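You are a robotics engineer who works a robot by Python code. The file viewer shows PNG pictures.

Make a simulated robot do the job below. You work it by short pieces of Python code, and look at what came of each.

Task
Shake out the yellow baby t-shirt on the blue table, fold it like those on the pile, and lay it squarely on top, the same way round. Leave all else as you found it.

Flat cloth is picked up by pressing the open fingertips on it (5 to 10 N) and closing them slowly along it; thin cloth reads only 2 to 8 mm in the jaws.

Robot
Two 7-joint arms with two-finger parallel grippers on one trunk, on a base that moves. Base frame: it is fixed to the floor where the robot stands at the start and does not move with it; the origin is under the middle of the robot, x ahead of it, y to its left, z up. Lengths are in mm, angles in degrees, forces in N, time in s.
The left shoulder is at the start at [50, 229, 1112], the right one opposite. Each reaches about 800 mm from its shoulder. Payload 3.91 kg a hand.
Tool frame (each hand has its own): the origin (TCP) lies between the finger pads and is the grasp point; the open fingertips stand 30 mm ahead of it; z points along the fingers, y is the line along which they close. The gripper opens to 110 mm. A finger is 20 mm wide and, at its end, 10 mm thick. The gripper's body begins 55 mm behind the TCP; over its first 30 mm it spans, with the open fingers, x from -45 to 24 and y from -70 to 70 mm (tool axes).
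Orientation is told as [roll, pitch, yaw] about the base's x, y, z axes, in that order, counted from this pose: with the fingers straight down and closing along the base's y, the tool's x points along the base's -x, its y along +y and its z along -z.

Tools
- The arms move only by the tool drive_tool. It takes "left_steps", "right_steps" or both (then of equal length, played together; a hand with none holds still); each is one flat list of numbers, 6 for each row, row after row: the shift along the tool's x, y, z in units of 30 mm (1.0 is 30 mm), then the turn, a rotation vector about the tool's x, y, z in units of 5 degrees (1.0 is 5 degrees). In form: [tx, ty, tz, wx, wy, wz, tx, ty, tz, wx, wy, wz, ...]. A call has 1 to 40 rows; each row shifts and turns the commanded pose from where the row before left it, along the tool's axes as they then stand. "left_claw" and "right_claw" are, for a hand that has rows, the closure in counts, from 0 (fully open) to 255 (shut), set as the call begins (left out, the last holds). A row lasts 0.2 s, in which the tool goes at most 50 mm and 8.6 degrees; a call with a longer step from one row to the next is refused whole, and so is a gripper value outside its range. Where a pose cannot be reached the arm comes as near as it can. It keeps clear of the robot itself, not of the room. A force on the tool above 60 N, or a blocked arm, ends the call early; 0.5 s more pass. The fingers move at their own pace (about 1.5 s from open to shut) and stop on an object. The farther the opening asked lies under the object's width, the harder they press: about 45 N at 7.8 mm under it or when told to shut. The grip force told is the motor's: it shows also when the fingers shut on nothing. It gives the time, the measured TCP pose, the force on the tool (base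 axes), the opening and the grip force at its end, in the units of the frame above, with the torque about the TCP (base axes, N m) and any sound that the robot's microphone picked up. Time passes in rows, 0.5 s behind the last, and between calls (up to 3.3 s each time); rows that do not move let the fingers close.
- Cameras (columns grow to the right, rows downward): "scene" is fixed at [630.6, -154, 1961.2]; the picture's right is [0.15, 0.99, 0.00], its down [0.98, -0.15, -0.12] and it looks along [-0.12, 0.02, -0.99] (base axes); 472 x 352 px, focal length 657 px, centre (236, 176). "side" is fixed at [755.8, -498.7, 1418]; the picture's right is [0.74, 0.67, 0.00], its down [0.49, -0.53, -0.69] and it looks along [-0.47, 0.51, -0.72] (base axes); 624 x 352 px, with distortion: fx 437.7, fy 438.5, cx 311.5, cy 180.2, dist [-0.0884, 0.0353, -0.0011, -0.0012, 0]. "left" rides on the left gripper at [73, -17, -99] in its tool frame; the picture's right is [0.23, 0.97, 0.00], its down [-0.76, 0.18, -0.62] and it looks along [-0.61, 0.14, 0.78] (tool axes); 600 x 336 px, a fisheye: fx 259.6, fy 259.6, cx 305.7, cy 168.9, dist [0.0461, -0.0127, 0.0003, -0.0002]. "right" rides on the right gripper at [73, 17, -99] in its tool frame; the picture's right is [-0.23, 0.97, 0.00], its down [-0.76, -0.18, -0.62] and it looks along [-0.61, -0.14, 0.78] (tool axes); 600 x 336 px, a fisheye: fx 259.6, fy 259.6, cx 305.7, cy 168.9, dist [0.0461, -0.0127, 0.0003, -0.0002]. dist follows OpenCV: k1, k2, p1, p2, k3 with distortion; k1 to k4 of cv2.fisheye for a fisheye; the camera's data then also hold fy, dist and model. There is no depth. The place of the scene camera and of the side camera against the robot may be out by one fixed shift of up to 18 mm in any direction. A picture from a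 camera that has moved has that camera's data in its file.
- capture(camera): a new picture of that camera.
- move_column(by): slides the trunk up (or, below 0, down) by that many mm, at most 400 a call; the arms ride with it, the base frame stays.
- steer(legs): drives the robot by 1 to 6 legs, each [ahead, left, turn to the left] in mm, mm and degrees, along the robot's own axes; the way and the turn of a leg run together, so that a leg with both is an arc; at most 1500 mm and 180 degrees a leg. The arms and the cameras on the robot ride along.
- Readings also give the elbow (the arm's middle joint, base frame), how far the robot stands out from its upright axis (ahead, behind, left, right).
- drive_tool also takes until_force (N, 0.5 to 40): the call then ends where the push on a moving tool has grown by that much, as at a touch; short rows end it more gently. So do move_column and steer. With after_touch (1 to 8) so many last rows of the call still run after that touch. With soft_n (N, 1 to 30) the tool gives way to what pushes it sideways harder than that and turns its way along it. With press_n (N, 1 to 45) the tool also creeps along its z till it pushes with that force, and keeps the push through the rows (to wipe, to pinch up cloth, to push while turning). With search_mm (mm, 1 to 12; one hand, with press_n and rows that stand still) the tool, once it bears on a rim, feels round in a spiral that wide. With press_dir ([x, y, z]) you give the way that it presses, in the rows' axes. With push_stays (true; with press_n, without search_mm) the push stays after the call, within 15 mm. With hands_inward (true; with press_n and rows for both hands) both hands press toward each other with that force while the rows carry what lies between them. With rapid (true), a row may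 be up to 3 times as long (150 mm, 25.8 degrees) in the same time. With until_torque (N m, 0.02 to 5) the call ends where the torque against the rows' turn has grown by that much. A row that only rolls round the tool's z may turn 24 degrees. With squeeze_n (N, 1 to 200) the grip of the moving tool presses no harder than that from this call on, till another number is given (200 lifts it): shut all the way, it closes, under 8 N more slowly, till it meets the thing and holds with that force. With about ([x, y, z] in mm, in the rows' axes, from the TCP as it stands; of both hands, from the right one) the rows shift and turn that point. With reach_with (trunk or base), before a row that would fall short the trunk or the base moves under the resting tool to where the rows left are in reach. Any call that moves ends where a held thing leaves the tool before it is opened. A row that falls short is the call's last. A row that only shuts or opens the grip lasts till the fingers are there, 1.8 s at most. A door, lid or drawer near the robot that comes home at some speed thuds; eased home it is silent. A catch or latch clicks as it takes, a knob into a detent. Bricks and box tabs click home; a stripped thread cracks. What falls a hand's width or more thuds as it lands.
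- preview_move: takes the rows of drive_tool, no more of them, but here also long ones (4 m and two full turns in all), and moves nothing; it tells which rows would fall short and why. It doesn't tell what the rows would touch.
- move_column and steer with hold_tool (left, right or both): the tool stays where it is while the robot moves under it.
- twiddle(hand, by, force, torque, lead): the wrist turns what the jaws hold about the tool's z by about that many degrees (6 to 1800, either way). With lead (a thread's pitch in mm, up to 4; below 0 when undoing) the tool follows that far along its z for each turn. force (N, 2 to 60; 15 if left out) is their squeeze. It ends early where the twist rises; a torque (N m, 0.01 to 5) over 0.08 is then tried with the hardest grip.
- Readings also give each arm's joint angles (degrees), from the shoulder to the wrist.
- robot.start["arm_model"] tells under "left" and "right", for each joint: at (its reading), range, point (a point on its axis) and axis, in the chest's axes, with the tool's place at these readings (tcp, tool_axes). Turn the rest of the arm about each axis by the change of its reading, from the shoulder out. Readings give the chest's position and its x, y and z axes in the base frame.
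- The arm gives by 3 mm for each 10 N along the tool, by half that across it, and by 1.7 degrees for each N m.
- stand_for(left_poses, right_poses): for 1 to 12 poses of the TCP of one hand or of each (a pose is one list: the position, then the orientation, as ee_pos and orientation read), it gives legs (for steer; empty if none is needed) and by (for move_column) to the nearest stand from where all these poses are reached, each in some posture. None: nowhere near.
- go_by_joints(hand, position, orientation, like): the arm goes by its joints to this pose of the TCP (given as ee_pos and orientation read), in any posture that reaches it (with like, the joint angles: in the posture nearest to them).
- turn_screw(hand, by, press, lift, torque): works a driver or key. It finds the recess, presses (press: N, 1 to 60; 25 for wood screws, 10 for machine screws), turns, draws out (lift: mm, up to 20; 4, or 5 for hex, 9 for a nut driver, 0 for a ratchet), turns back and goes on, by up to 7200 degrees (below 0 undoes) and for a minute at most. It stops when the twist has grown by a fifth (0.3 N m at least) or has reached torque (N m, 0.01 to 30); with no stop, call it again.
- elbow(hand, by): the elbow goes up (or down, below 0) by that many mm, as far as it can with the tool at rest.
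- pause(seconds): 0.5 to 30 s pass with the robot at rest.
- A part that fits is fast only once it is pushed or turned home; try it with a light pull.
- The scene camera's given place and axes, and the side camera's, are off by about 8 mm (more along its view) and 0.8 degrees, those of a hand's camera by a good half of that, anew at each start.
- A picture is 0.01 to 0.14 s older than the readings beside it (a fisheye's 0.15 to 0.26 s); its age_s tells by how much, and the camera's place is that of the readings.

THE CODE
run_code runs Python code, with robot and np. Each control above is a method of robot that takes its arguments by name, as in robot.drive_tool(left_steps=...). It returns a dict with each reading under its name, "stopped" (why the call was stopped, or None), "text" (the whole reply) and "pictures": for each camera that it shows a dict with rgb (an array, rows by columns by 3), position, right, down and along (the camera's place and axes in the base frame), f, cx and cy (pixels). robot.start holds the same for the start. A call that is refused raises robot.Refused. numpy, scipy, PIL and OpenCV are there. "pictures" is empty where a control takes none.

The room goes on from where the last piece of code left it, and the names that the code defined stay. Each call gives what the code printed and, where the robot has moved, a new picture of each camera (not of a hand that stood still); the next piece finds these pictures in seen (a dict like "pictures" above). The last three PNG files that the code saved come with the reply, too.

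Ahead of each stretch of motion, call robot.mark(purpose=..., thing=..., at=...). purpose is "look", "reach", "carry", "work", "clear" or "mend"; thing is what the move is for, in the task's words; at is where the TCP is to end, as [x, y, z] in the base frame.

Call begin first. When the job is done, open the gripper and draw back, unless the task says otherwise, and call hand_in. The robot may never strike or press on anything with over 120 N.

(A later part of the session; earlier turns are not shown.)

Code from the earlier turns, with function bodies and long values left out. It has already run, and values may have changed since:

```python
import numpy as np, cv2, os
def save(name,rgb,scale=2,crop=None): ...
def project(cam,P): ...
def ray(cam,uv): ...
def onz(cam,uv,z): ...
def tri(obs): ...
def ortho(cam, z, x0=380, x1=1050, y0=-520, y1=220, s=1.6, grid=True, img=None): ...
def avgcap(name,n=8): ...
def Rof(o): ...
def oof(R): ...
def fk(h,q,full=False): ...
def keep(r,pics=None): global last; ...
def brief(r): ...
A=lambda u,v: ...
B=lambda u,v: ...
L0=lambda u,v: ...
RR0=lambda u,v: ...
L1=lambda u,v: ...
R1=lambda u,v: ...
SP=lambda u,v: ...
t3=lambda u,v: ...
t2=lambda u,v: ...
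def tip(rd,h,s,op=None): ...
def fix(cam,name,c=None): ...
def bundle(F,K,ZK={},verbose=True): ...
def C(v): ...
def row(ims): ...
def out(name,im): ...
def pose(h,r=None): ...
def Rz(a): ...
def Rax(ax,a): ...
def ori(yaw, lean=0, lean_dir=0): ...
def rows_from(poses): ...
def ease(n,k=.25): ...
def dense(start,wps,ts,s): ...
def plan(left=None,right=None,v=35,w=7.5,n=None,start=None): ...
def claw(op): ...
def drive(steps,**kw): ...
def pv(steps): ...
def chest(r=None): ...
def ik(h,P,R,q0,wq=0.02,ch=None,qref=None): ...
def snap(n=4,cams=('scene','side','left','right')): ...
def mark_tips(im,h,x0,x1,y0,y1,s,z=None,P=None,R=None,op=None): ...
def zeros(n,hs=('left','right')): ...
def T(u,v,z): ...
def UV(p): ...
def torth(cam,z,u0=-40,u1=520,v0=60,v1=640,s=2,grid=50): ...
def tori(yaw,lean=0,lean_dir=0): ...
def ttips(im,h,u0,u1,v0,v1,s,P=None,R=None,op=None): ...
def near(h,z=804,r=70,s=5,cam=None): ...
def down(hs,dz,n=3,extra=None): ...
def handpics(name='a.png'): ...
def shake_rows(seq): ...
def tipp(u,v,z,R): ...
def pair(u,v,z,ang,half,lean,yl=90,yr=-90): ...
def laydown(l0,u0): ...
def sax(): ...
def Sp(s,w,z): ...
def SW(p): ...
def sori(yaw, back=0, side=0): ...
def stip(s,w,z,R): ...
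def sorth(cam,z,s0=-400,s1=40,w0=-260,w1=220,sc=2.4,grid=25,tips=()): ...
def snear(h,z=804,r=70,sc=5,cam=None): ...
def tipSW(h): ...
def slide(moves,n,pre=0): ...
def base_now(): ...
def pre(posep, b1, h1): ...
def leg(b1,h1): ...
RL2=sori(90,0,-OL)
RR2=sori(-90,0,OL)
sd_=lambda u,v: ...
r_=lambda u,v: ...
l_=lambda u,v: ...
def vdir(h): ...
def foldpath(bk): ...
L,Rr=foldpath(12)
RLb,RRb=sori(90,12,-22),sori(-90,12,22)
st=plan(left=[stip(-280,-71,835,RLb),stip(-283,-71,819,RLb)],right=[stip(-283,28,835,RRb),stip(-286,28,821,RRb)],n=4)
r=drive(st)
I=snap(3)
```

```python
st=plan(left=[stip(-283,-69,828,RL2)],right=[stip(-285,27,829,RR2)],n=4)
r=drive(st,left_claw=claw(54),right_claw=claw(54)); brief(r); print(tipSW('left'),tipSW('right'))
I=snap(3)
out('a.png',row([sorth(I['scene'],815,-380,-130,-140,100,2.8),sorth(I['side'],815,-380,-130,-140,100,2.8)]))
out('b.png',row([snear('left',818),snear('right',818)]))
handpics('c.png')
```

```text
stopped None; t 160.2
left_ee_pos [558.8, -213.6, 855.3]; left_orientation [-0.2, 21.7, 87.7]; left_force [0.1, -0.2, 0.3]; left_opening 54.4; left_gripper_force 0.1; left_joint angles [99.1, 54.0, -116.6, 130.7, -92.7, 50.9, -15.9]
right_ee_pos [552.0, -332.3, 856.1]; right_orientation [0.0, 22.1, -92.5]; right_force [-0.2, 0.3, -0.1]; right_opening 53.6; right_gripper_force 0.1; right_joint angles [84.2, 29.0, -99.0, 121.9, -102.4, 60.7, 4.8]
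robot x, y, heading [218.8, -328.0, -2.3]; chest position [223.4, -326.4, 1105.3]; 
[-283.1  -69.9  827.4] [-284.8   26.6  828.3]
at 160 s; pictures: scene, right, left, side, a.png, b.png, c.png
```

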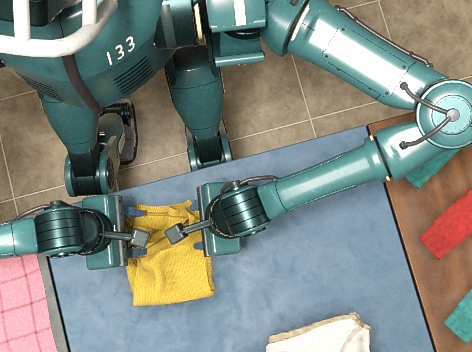

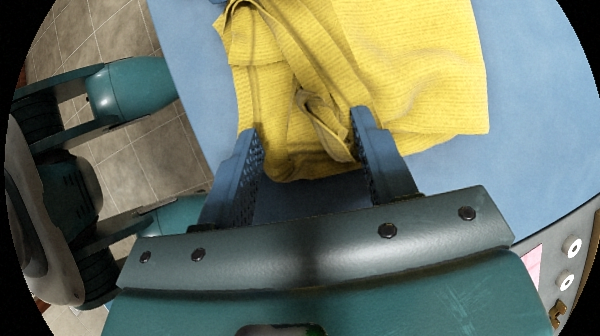

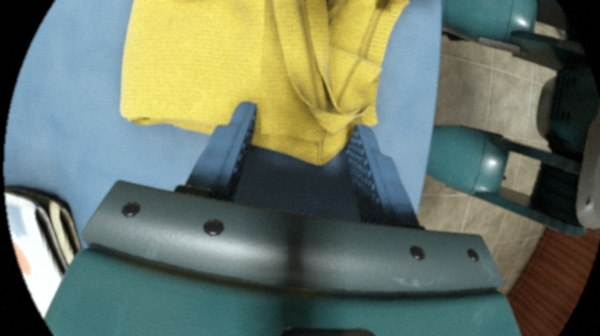

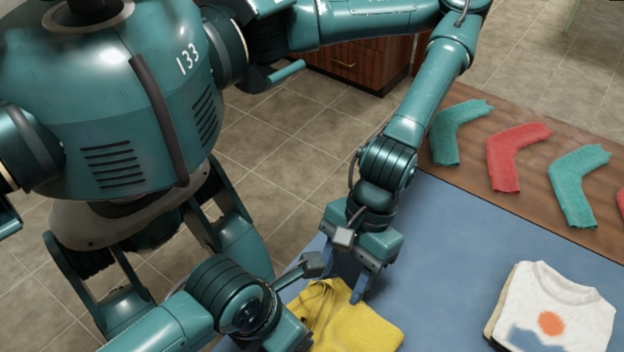

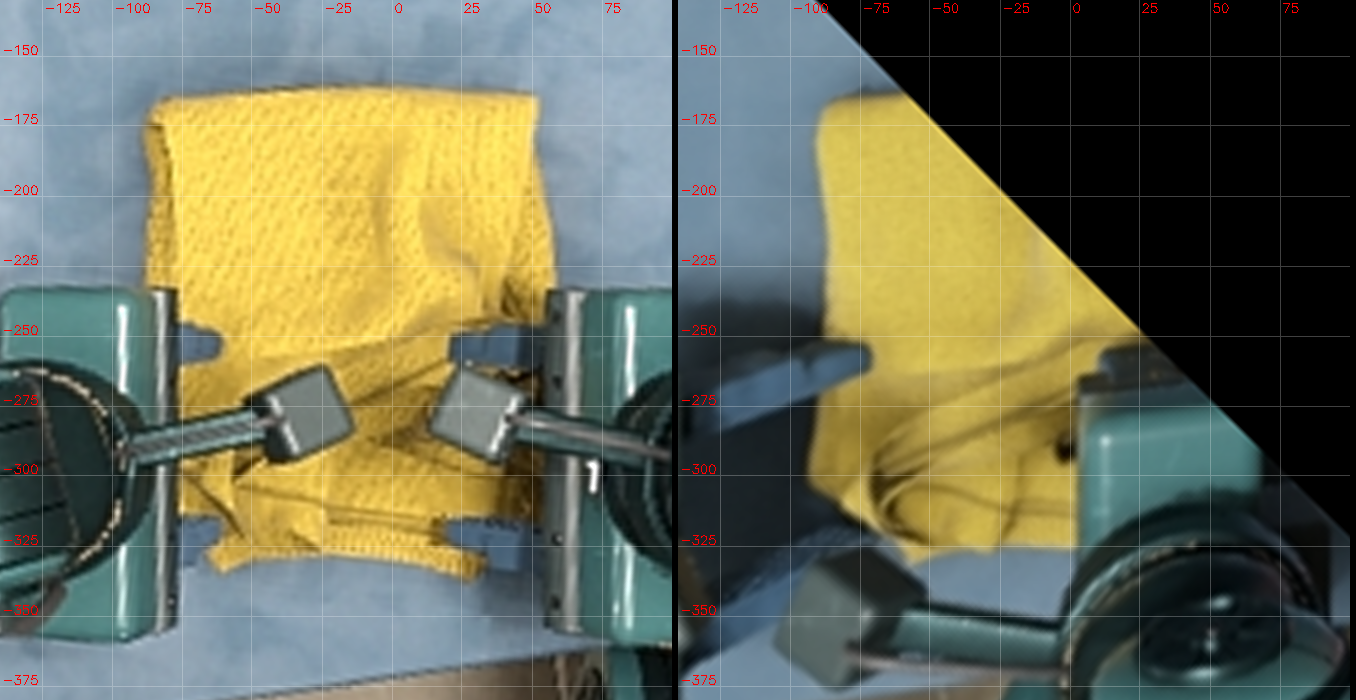

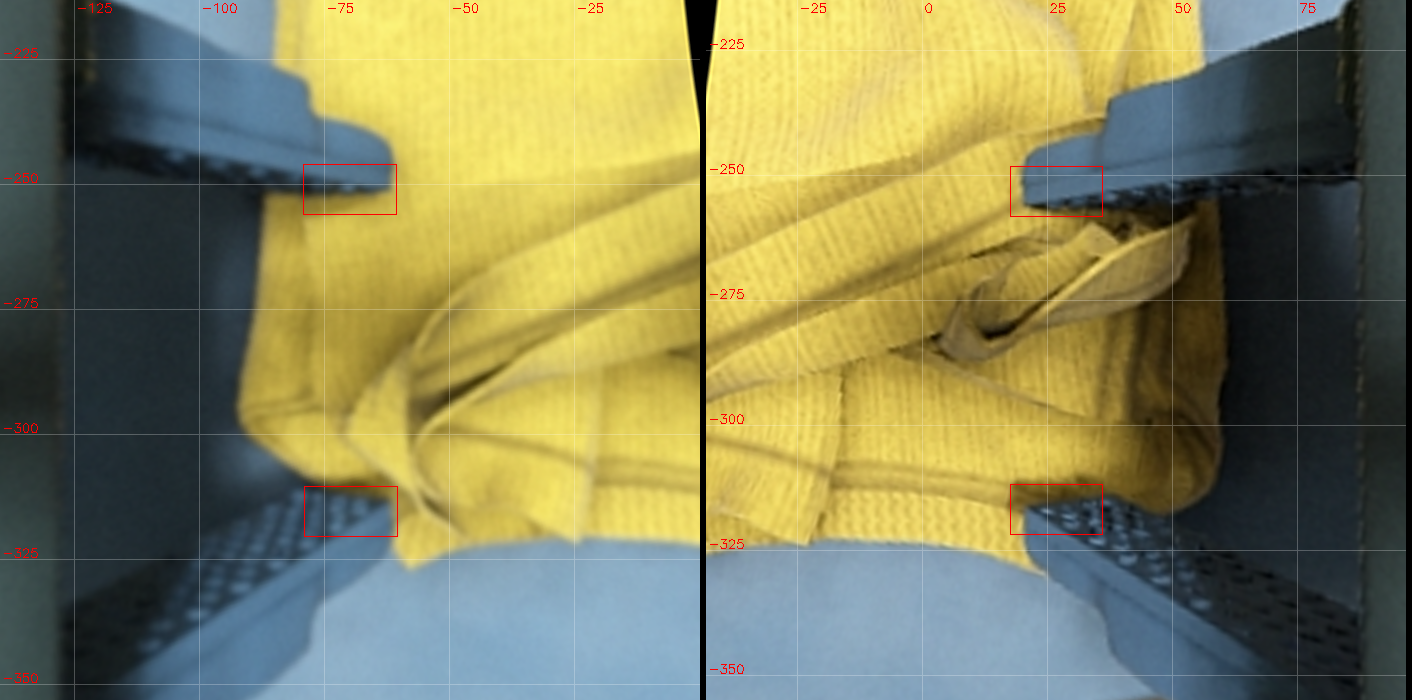

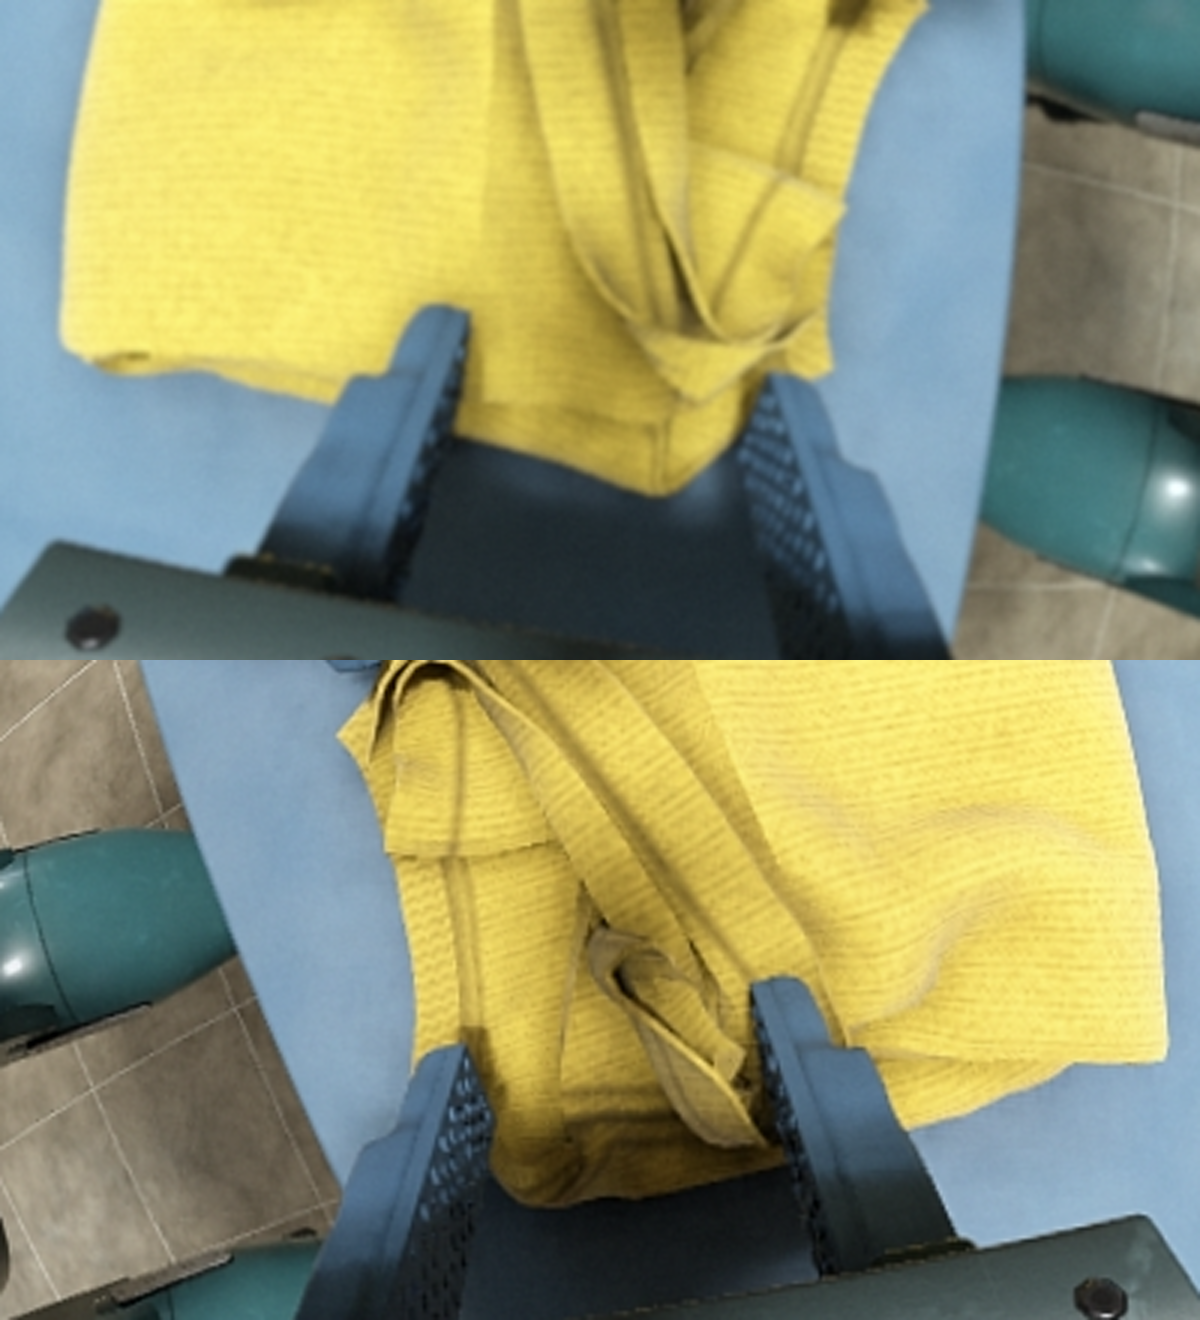

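```python
robot.mark(purpose='work',thing='smooth the hem of the yellow baby t-shirt',at=[float(x) for x in stip(-316,-65,819,RL2)[0]])
st=plan(left=[stip(-296,-67,822,RL2),stip(-316,-65,819,RL2)],right=[stip(-297,27,825,RR2),stip(-317,27,822,RR2)],n=5)
pv(st)
r=drive(st,left_claw=claw(30),right_claw=claw(30)); brief(r); print(tipSW('left'),tipSW('right'))
I=snap(3)
out('a.png',row([sorth(I['scene'],815,-380,-130,-140,100,2.8),sorth(I['side'],815,-380,-130,-140,100,2.8)]))
out('b.png',row([snear('left',815),snear('right',815)]))
handpics('c.png')
```

```text
5 rows: every row is in reach
stopped None; t 161.6
left_ee_pos [525.8, -217.4, 846.8]; left_orientation [0.1, 22.1, 87.5]; left_force [0.0, -0.4, 0.5]; left_opening 29.2; left_gripper_force 0.0; left_joint angles [97.9, 54.3, -119.1, 136.3, -99.8, 49.3, -9.1]
right_ee_pos [519.1, -331.6, 849.4]; right_orientation [0.0, 22.0, -92.5]; right_force [0.1, 0.5, -0.3]; right_opening 30.7; right_gripper_force 0.0; right_joint angles [82.6, 28.6, -100.5, 127.4, -108.2, 61.3, 11.7]
robot x, y, heading [218.8, -328.0, -2.3]; chest position [223.7, -326.4, 1107.1]; 
[-316.1  -64.4  819. ] [-317.7   27.4  821.6]
at 162 s; pictures: scene, right, left, side, a.png, b.png, c.png
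```

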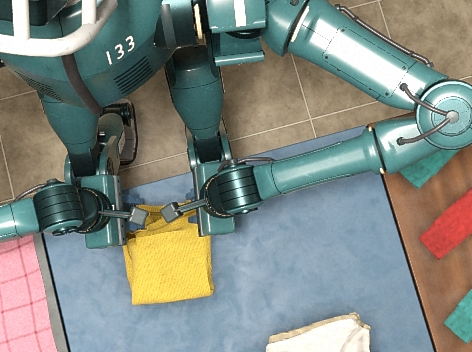

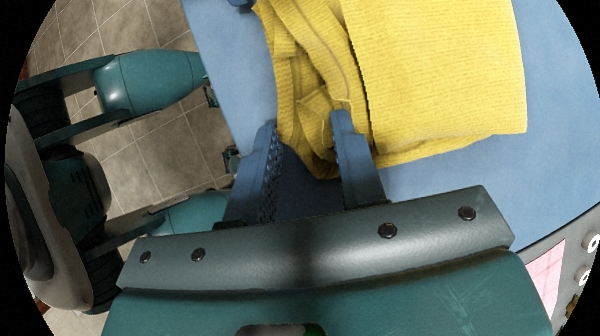

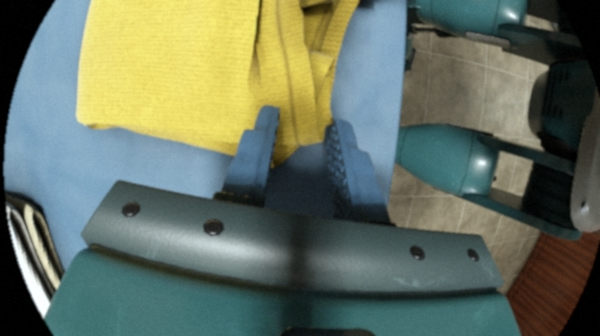

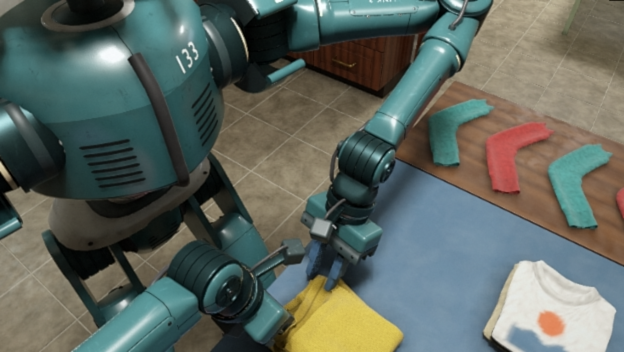

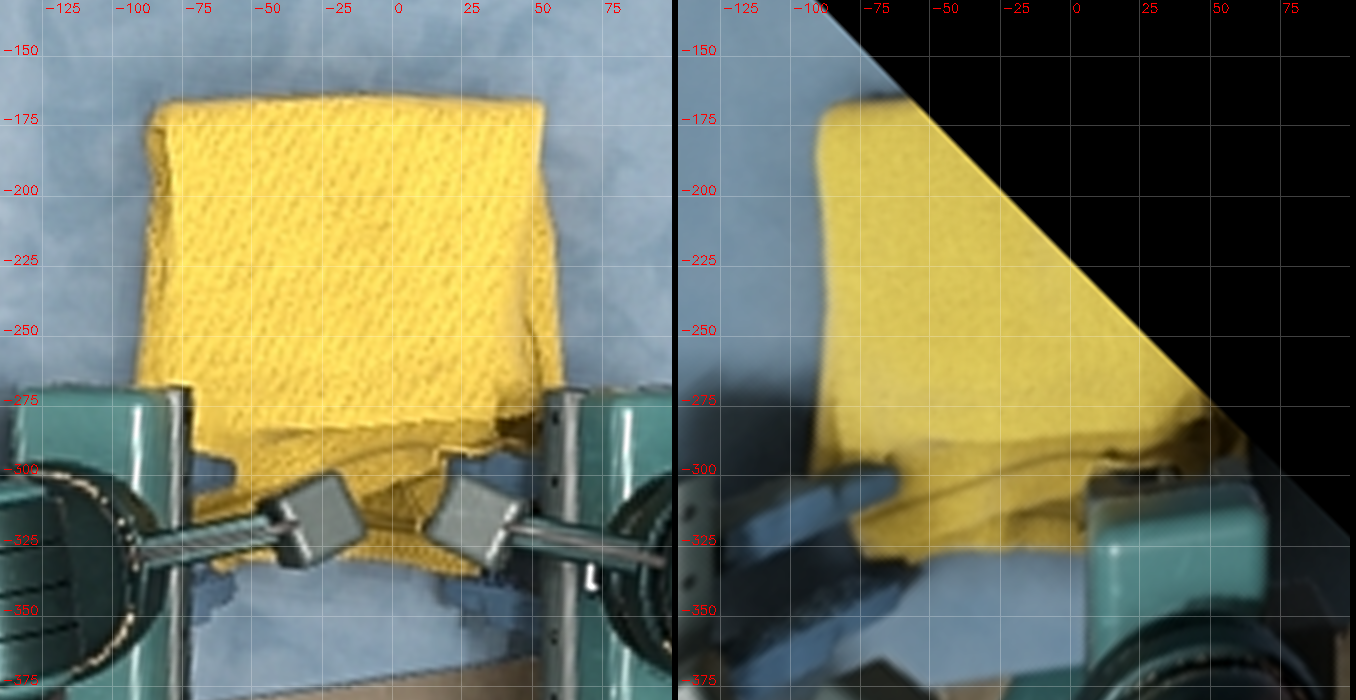

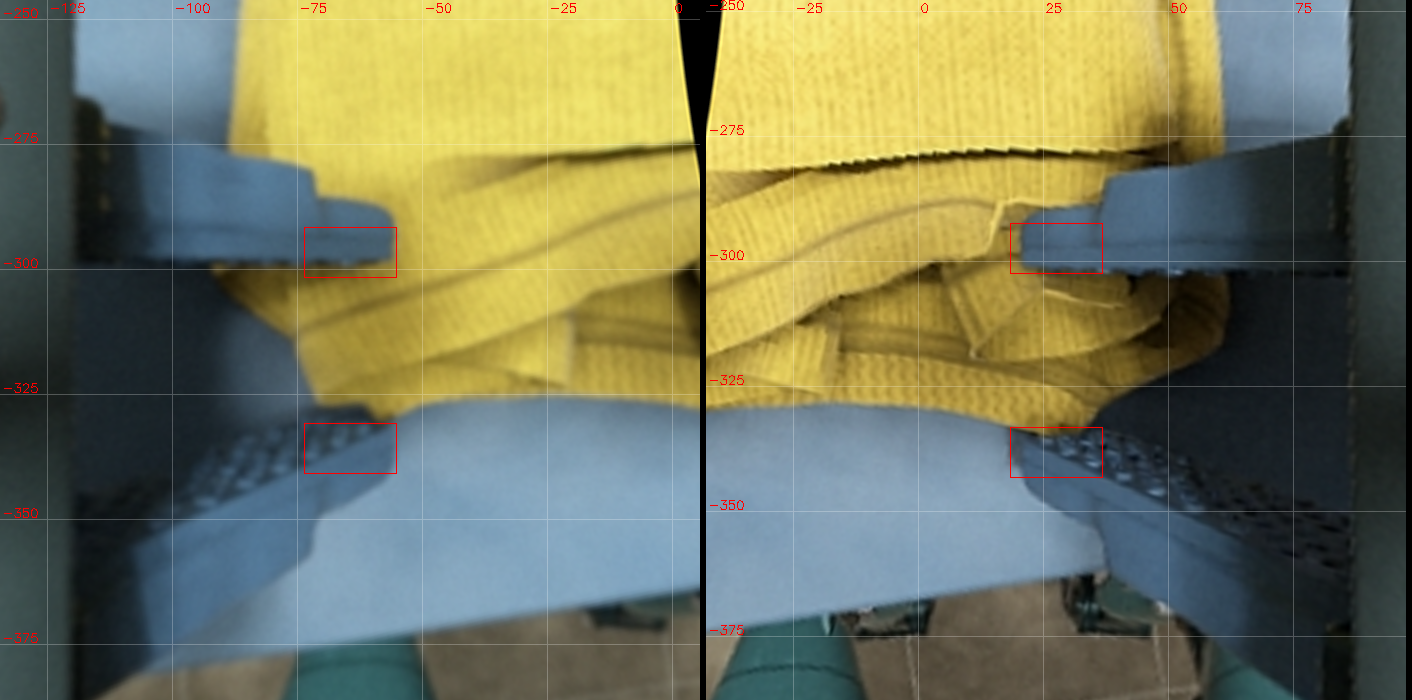

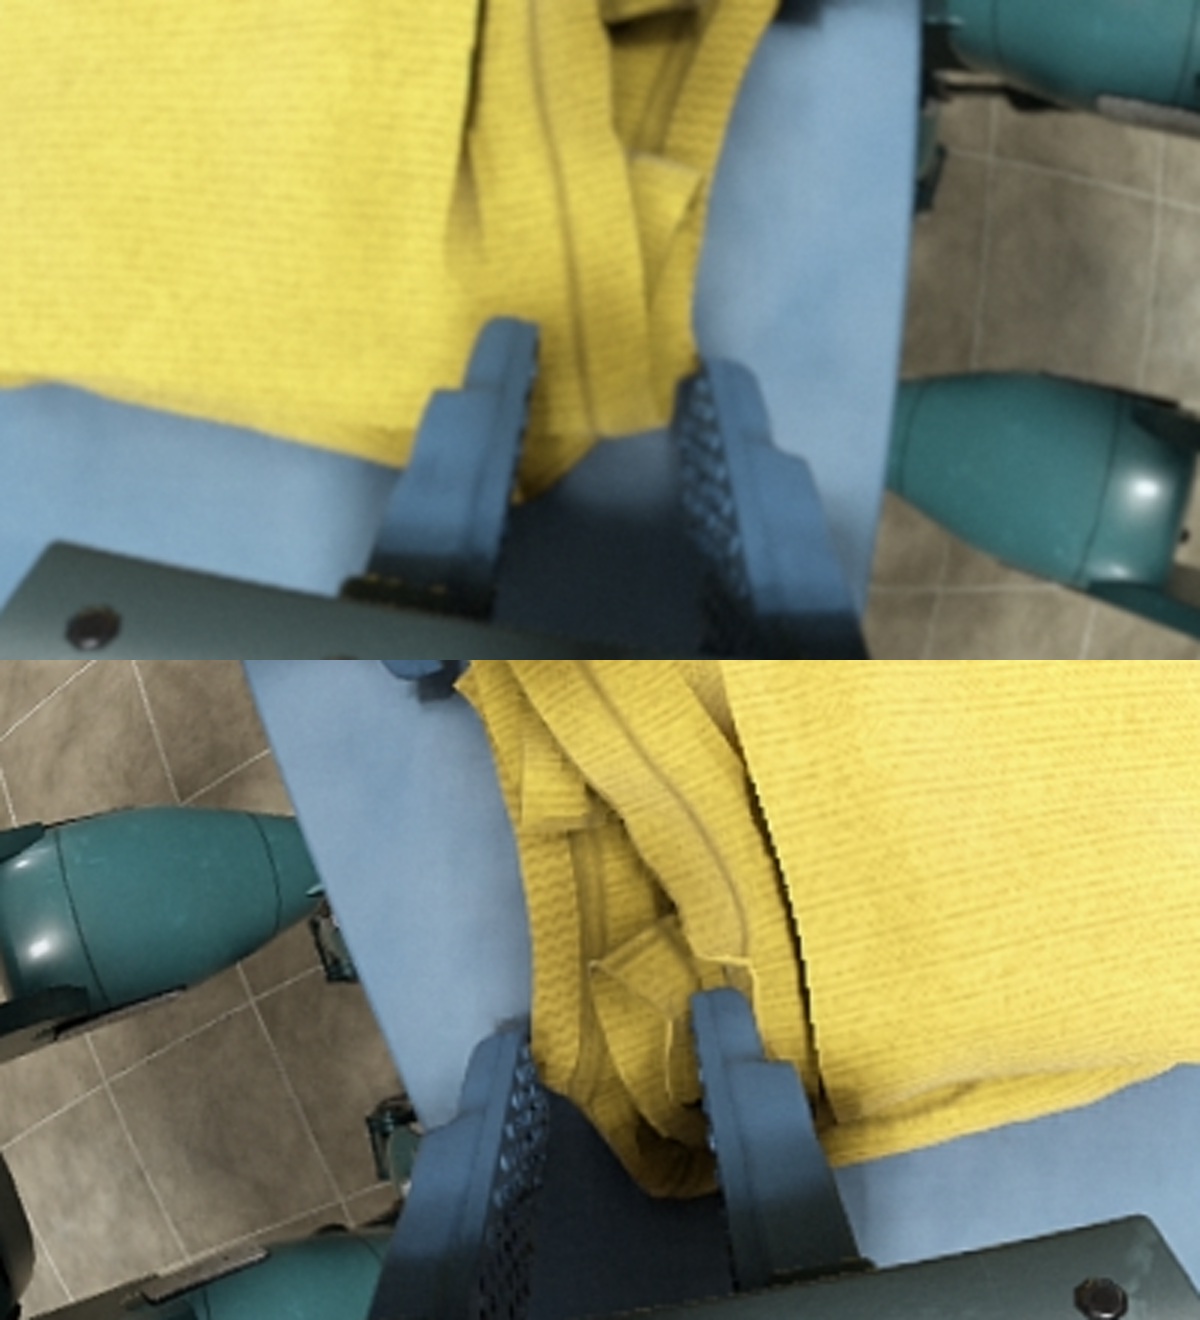

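```python
p=pose('right')[0]+(Sp(-35,0,0)-Sp(0,0,0))
robot.mark(purpose='work',thing='smooth the hem of the yellow baby t-shirt',at=[float(x) for x in p])
r=keep(robot.steer(legs=[[-35,0,0]])); brief(r); print(tipSW('left'),tipSW('right'))
I=snap(3)
out('a.png',row([sorth(I['scene'],815,-380,-130,-140,100,2.8),sorth(I['side'],815,-380,-130,-140,100,2.8)]))
out('b.png',row([sorth(I[h],812,-370,-230,-110,80,3.6,25,(h,)) for h in('left','right')]))
handpics('c.png')
```

```text
stopped None; t 162.7
left_ee_pos [491.1, -215.9, 847.0]; left_orientation [0.2, 22.1, 87.5]; left_force [-0.2, -0.2, 0.1]; left_opening 29.2; left_gripper_force 0.0; left_joint angles [98.0, 54.3, -119.1, 136.3, -99.7, 49.3, -9.1]
right_ee_pos [485.4, -330.1, 850.5]; right_orientation [0.4, 22.0, -92.4]; right_force [-0.2, 0.2, -0.2]; right_opening 30.3; right_gripper_force 0.0; right_joint angles [82.7, 28.6, -100.4, 127.5, -108.4, 61.5, 11.9]
robot x, y, heading [186.0, -327.3, -2.2]; chest position [189.0, -324.9, 1107.0]; 
[-350.9  -64.4  819.2] [-351.3   27.4  822.7]
at 163 s; pictures: scene, right, left, side, a.png, b.png, c.png
```

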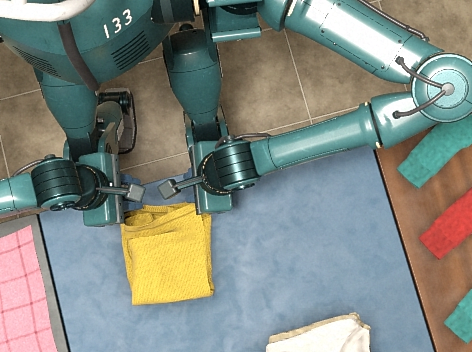

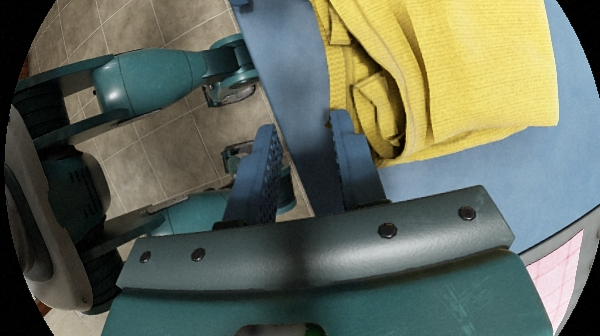

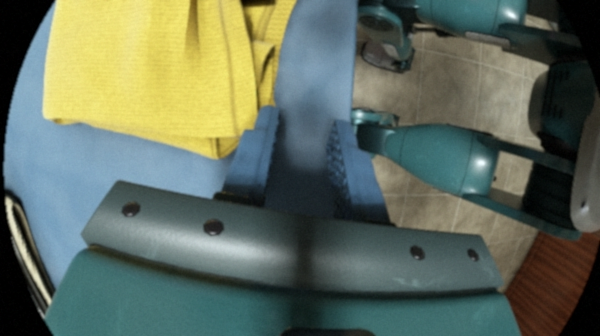

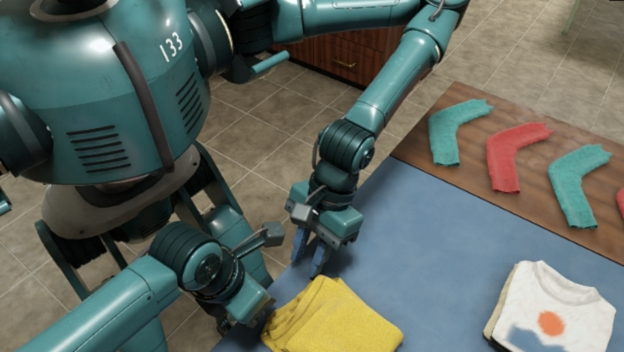

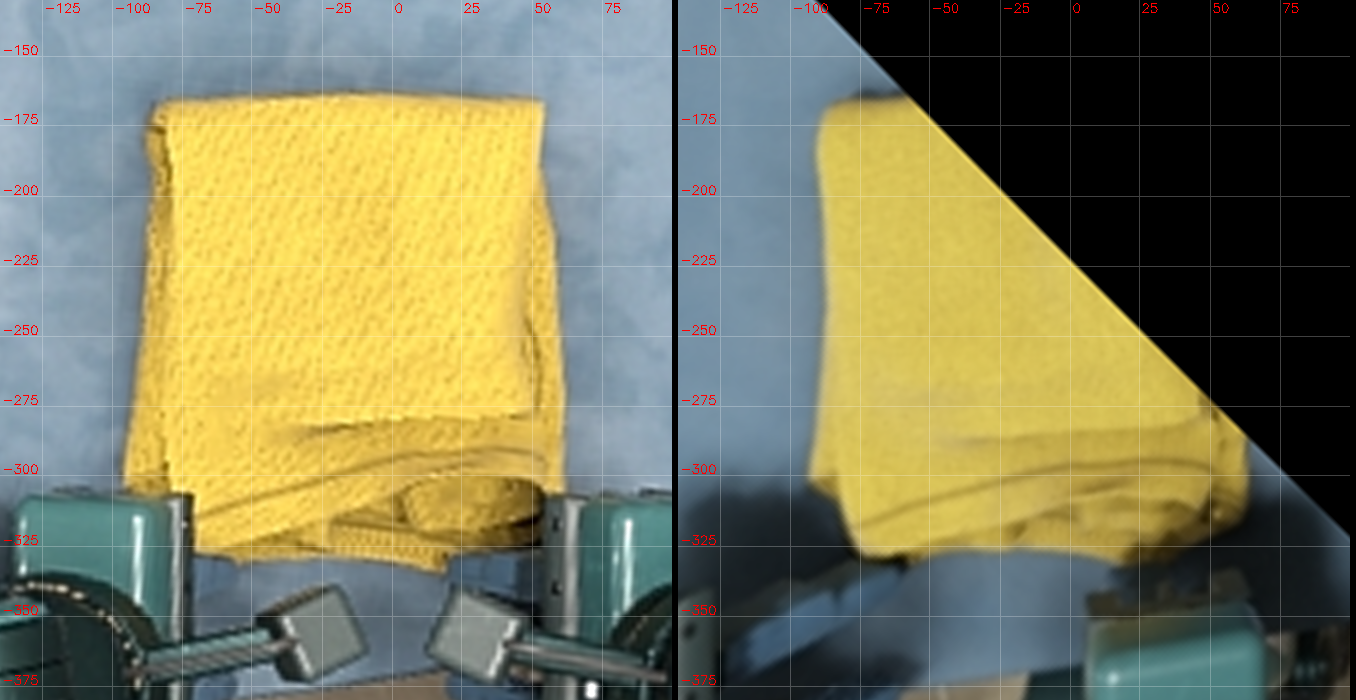

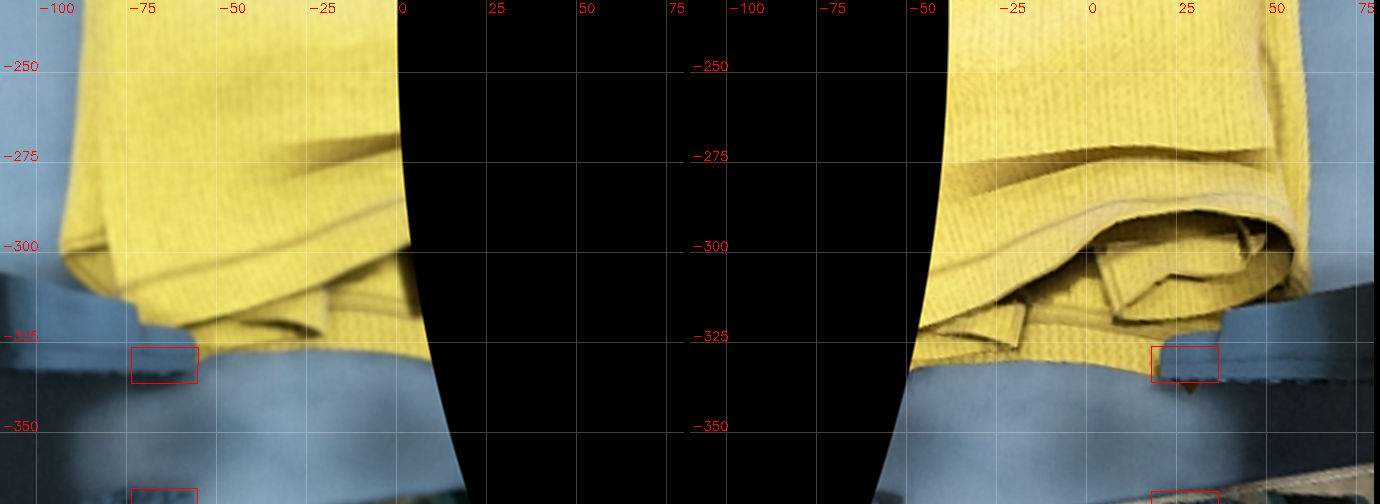

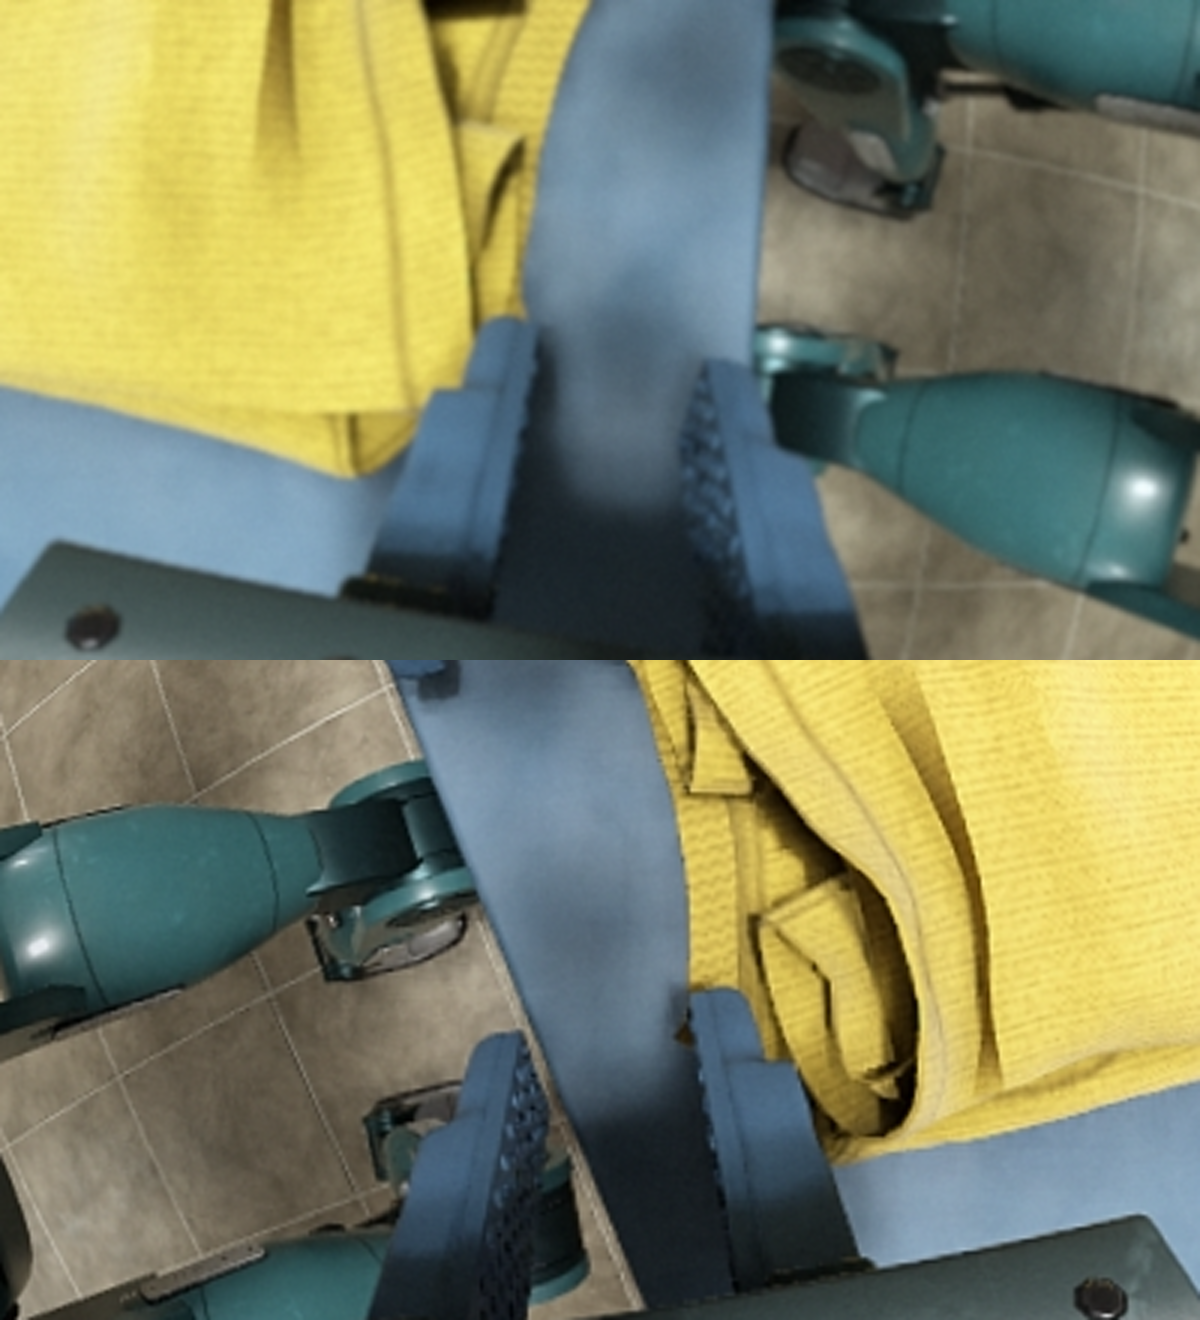

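```python
def RLt(t): return sori(90,t,-22)
def RRt(t): return sori(-90,t,22)
L=[stip(-345,-62,832,RLt(2)),stip(-322,-60,836,RLt(6)),stip(-315,-59,826,RLt(8)),stip(-315.5,-59,814,RLt(8))]
Rr=[stip(-343,27,838,RRt(2)),stip(-312,27,843,RRt(6)),stip(-305,27,829,RRt(8)),stip(-317,27,815,RRt(8))]
st=plan(left=L,right=Rr,v=14); print(len(st['left_steps'])//6); pv(st)
print([k for k in last.keys()])
```

```text
7
7 rows: every row is in reach
['stopped', 'text', 't', 'left_ee_pos', 'left_orientation', 'left_force', 'left_wrist_torque', 'left_opening', 'left_gripper_force', 'left_joint angles', 'left_elbow', 'right_ee_pos', 'right_orientation', 'right_force', 'right_wrist_torque', 'right_opening', 'right_gripper_force', 'right_joint angles', 'right_elbow', 'trunk travel left (down, up)', 'robot x, y, heading', 'stands out', 'chest position', 'chest axes', 'pictures']
at 163 s; pictures: scene, side
```

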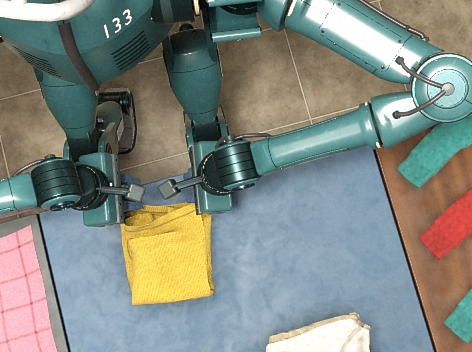

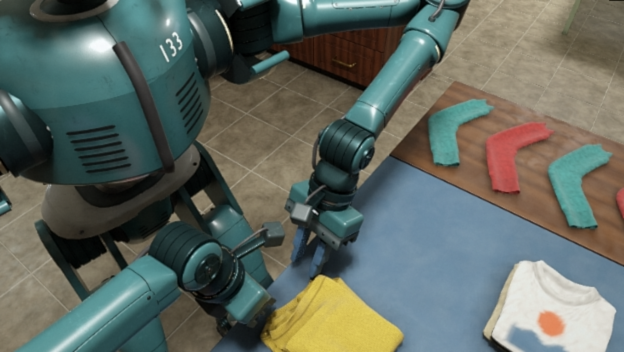

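```python
robot.mark(purpose='reach',thing='collar end of the folded yellow baby t-shirt',at=[float(x) for x in stip(-315.5,-59,809,RLt(8))[0]])
st=plan(left=L,right=Rr,v=14,n=10)
r=drive(st,left_claw=claw(36),right_claw=claw(41)); brief(r); print(tipSW('left'),tipSW('right'))
print(last['left_wrist_torque'],last['right_wrist_torque'])
base0={h:(np.array(last[h+'_force']),np.array(last[h+'_wrist_torque'])) for h in('left','right')}
I=snap(3)
out('a.png',row([sorth(I['scene'],815,-380,-130,-140,100,2.8),sorth(I['side'],815,-380,-130,-140,100,2.8)]))
out('b.png',row([snear('left',808),snear('right',808)]))
handpics('c.png')
```

```text
stopped None; t 165.2
left_ee_pos [521.8, -222.6, 841.1]; left_orientation [-7.9, 21.9, 87.5]; left_force [0.2, -0.1, 0.4]; left_opening 35.5; left_gripper_force 0.0; left_joint angles [95.5, 52.6, -117.7, 134.8, -111.7, 48.9, -1.2]
right_ee_pos [515.3, -330.8, 842.4]; right_orientation [8.1, 22.2, -92.5]; right_force [0.1, 0.4, 0.3]; right_opening 40.7; right_gripper_force 0.4; right_joint angles [81.7, 28.4, -101.2, 126.0, -118.0, 62.3, 15.1]
robot x, y, heading [185.8, -327.3, -2.2]; chest position [189.1, -324.8, 1107.0]; 
[-315.7  -59.3  813.5] [-317.3   26.8  814.9]
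[0.02, 0.04, -0.04] [-0.01, -0.02, -0.01]
at 165 s; pictures: scene, right, left, side, a.png, b.png, c.png
```

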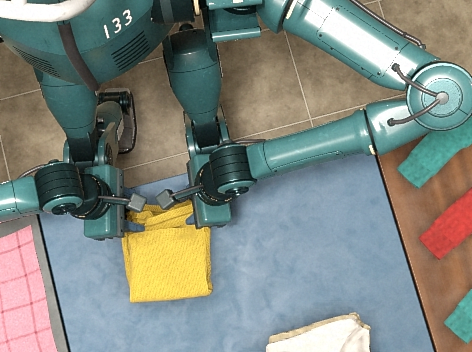

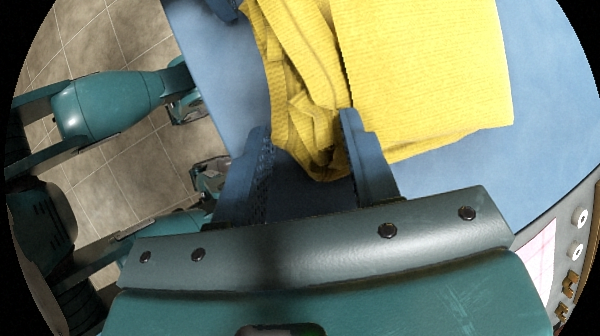

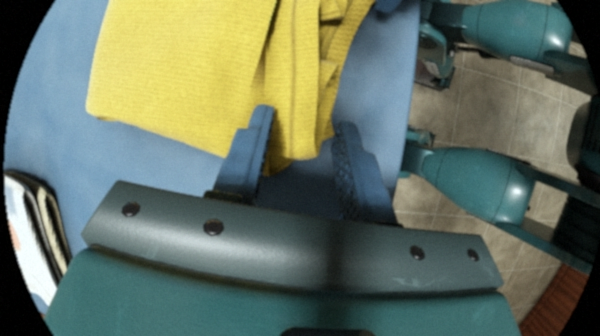

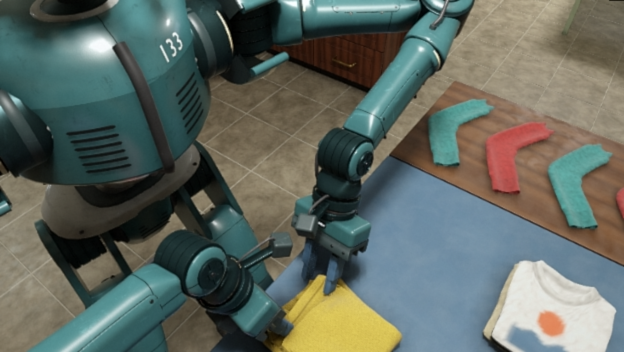

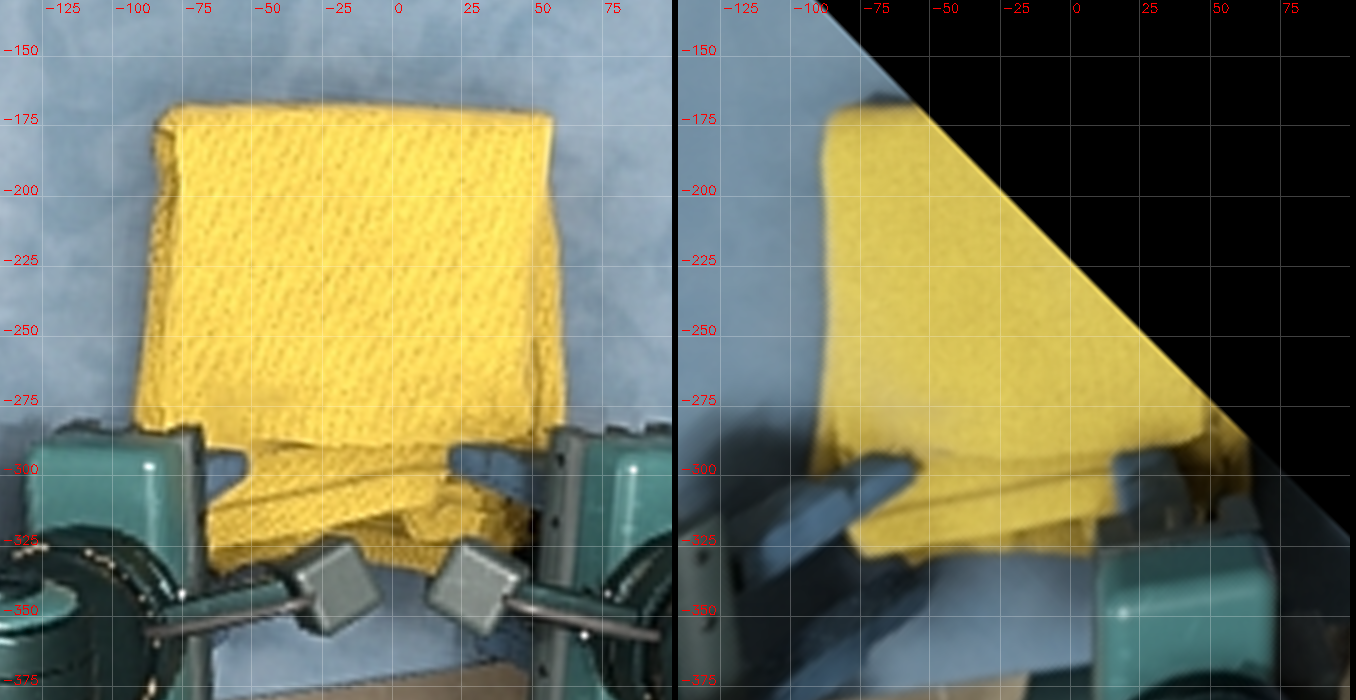

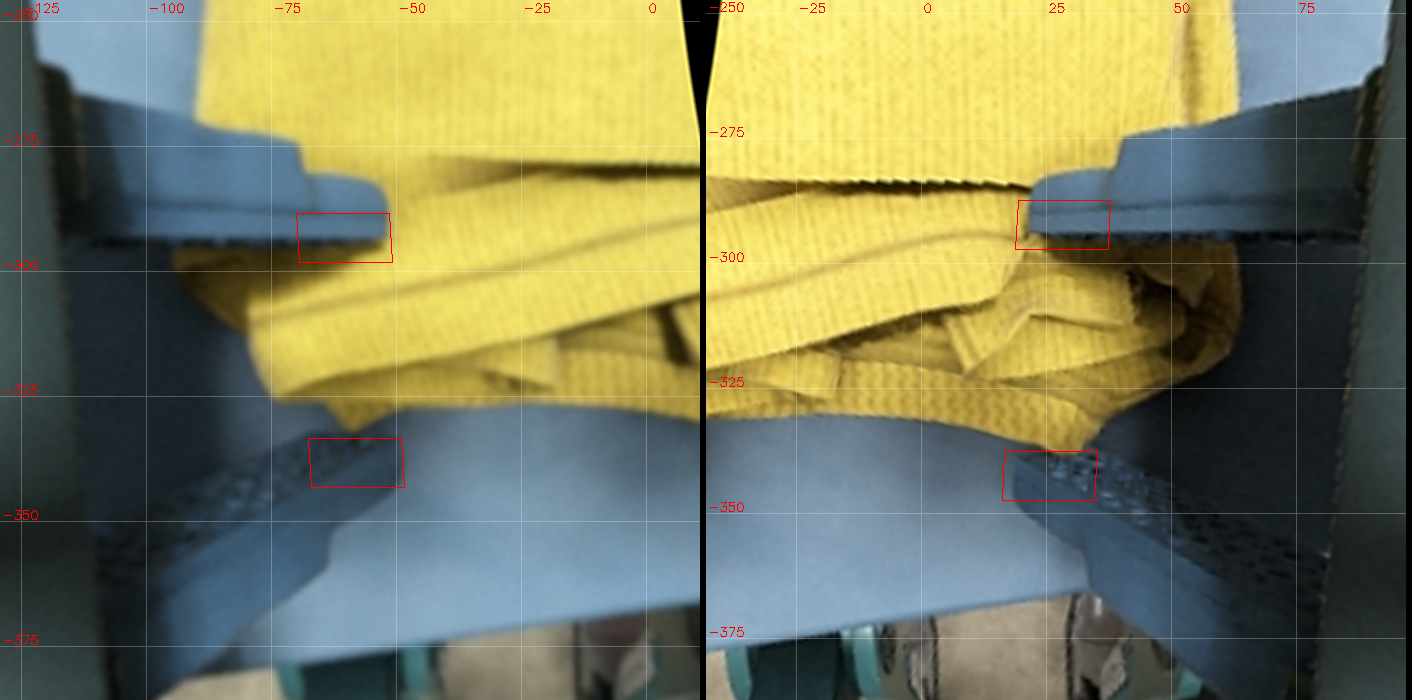

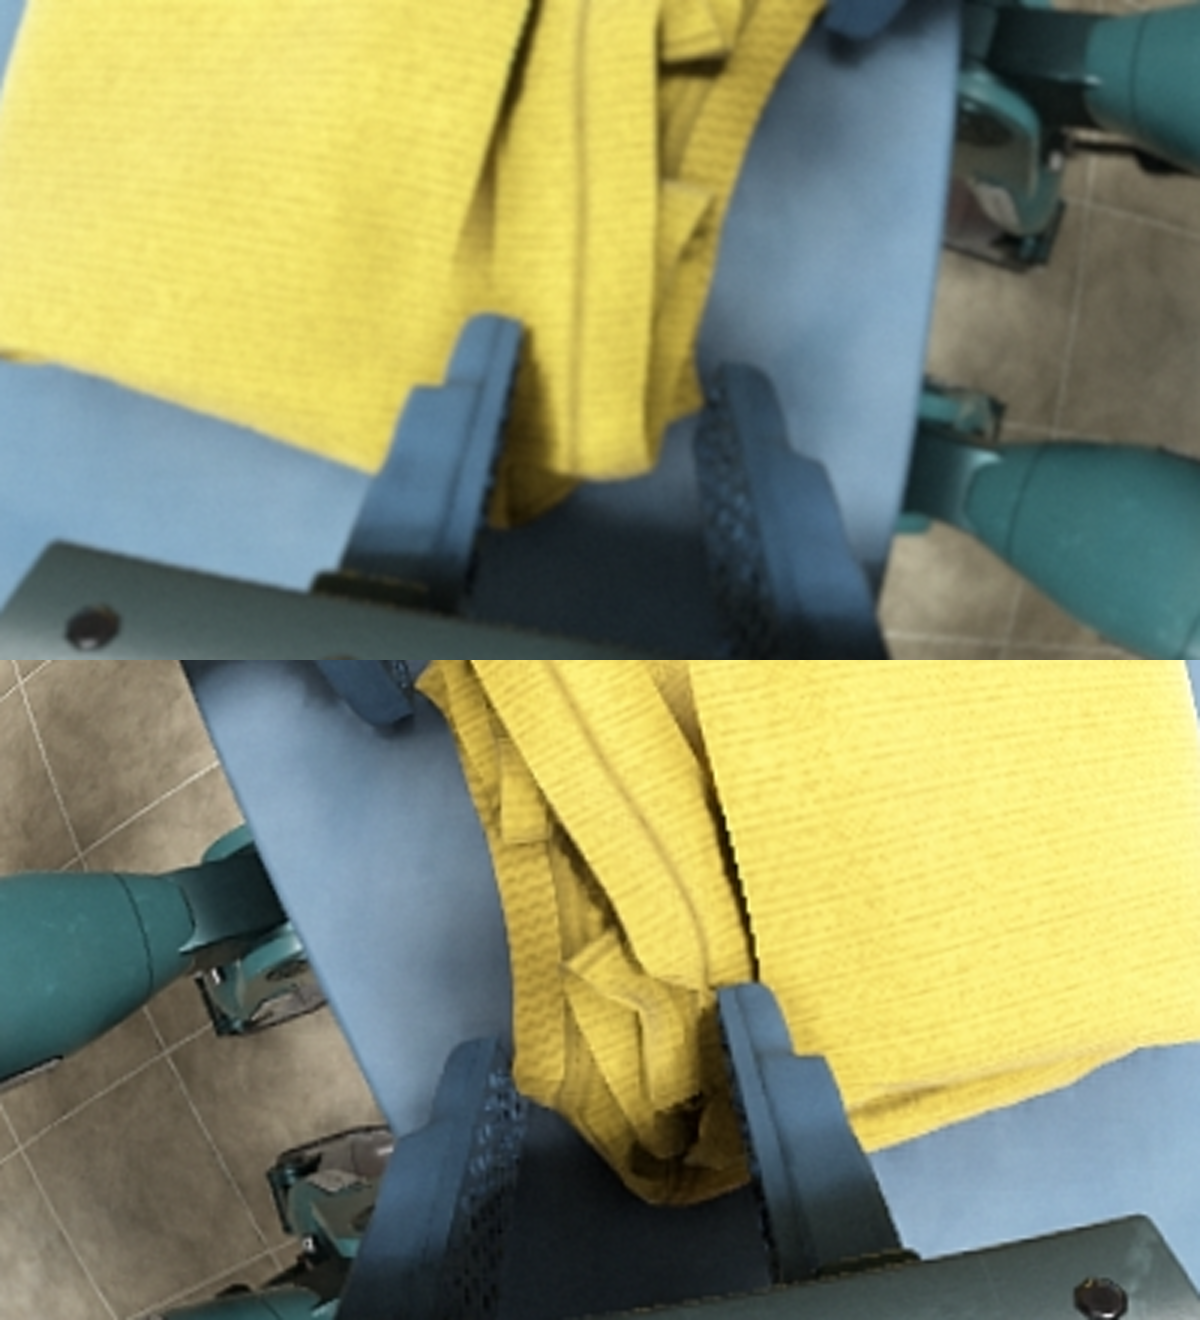

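```python
for h in('left','right'): print(h,np.round(pose(h)[1].T@[0,0,-1],3))
d=pose('left')[1].T@[0,0,-1]; PD=[float(d[0]),0,float(d[2])]
ES=Sp(1,0,0)-Sp(0,0,0); EW=Sp(0,1,0)-Sp(0,0,0)
def cop():
    for h in('left','right'):
        p,R=pose(h); F=np.array(last[h+'_force'])-base0[h][0]; M=(np.array(last[h+'_wrist_torque'])-base0[h][1])*1000
        Mt=M-np.cross(30*R[:,2],F); c=np.cross([0,0,1],Mt)/F[2]
        print(h,'F s,w,z',np.round([F@ES,F@EW,F[2]],1),'cop s,w',np.round([c@ES,c@EW],1),'tip',tipSW(h),'op',last[h+'_opening'],last[h+'_gripper_force'])
r=drive(zeros(6),press_n=7,press_dir=PD); print(r['stopped']); cop()
I=snap(3)
out('b.png',row([snear('left',806),snear('right',806)]))
handpics('c.png')
```

```text
left [-0.4  0.1  0.9]
right [-0.4 -0.1  0.9]
None
left F s,w,z [-0.7 -1.3  8.2] cop s,w [ -1.1 -13. ] tip [-314.6  -59.1  807.7] op 35.1 0.0
right F s,w,z [-0.5  0.3  5.4] cop s,w [31.7 13.7] tip [-316.5   26.4  808.7] op 40.7 0.8
at 167 s; pictures: scene, right, left, side, b.png, c.png
```

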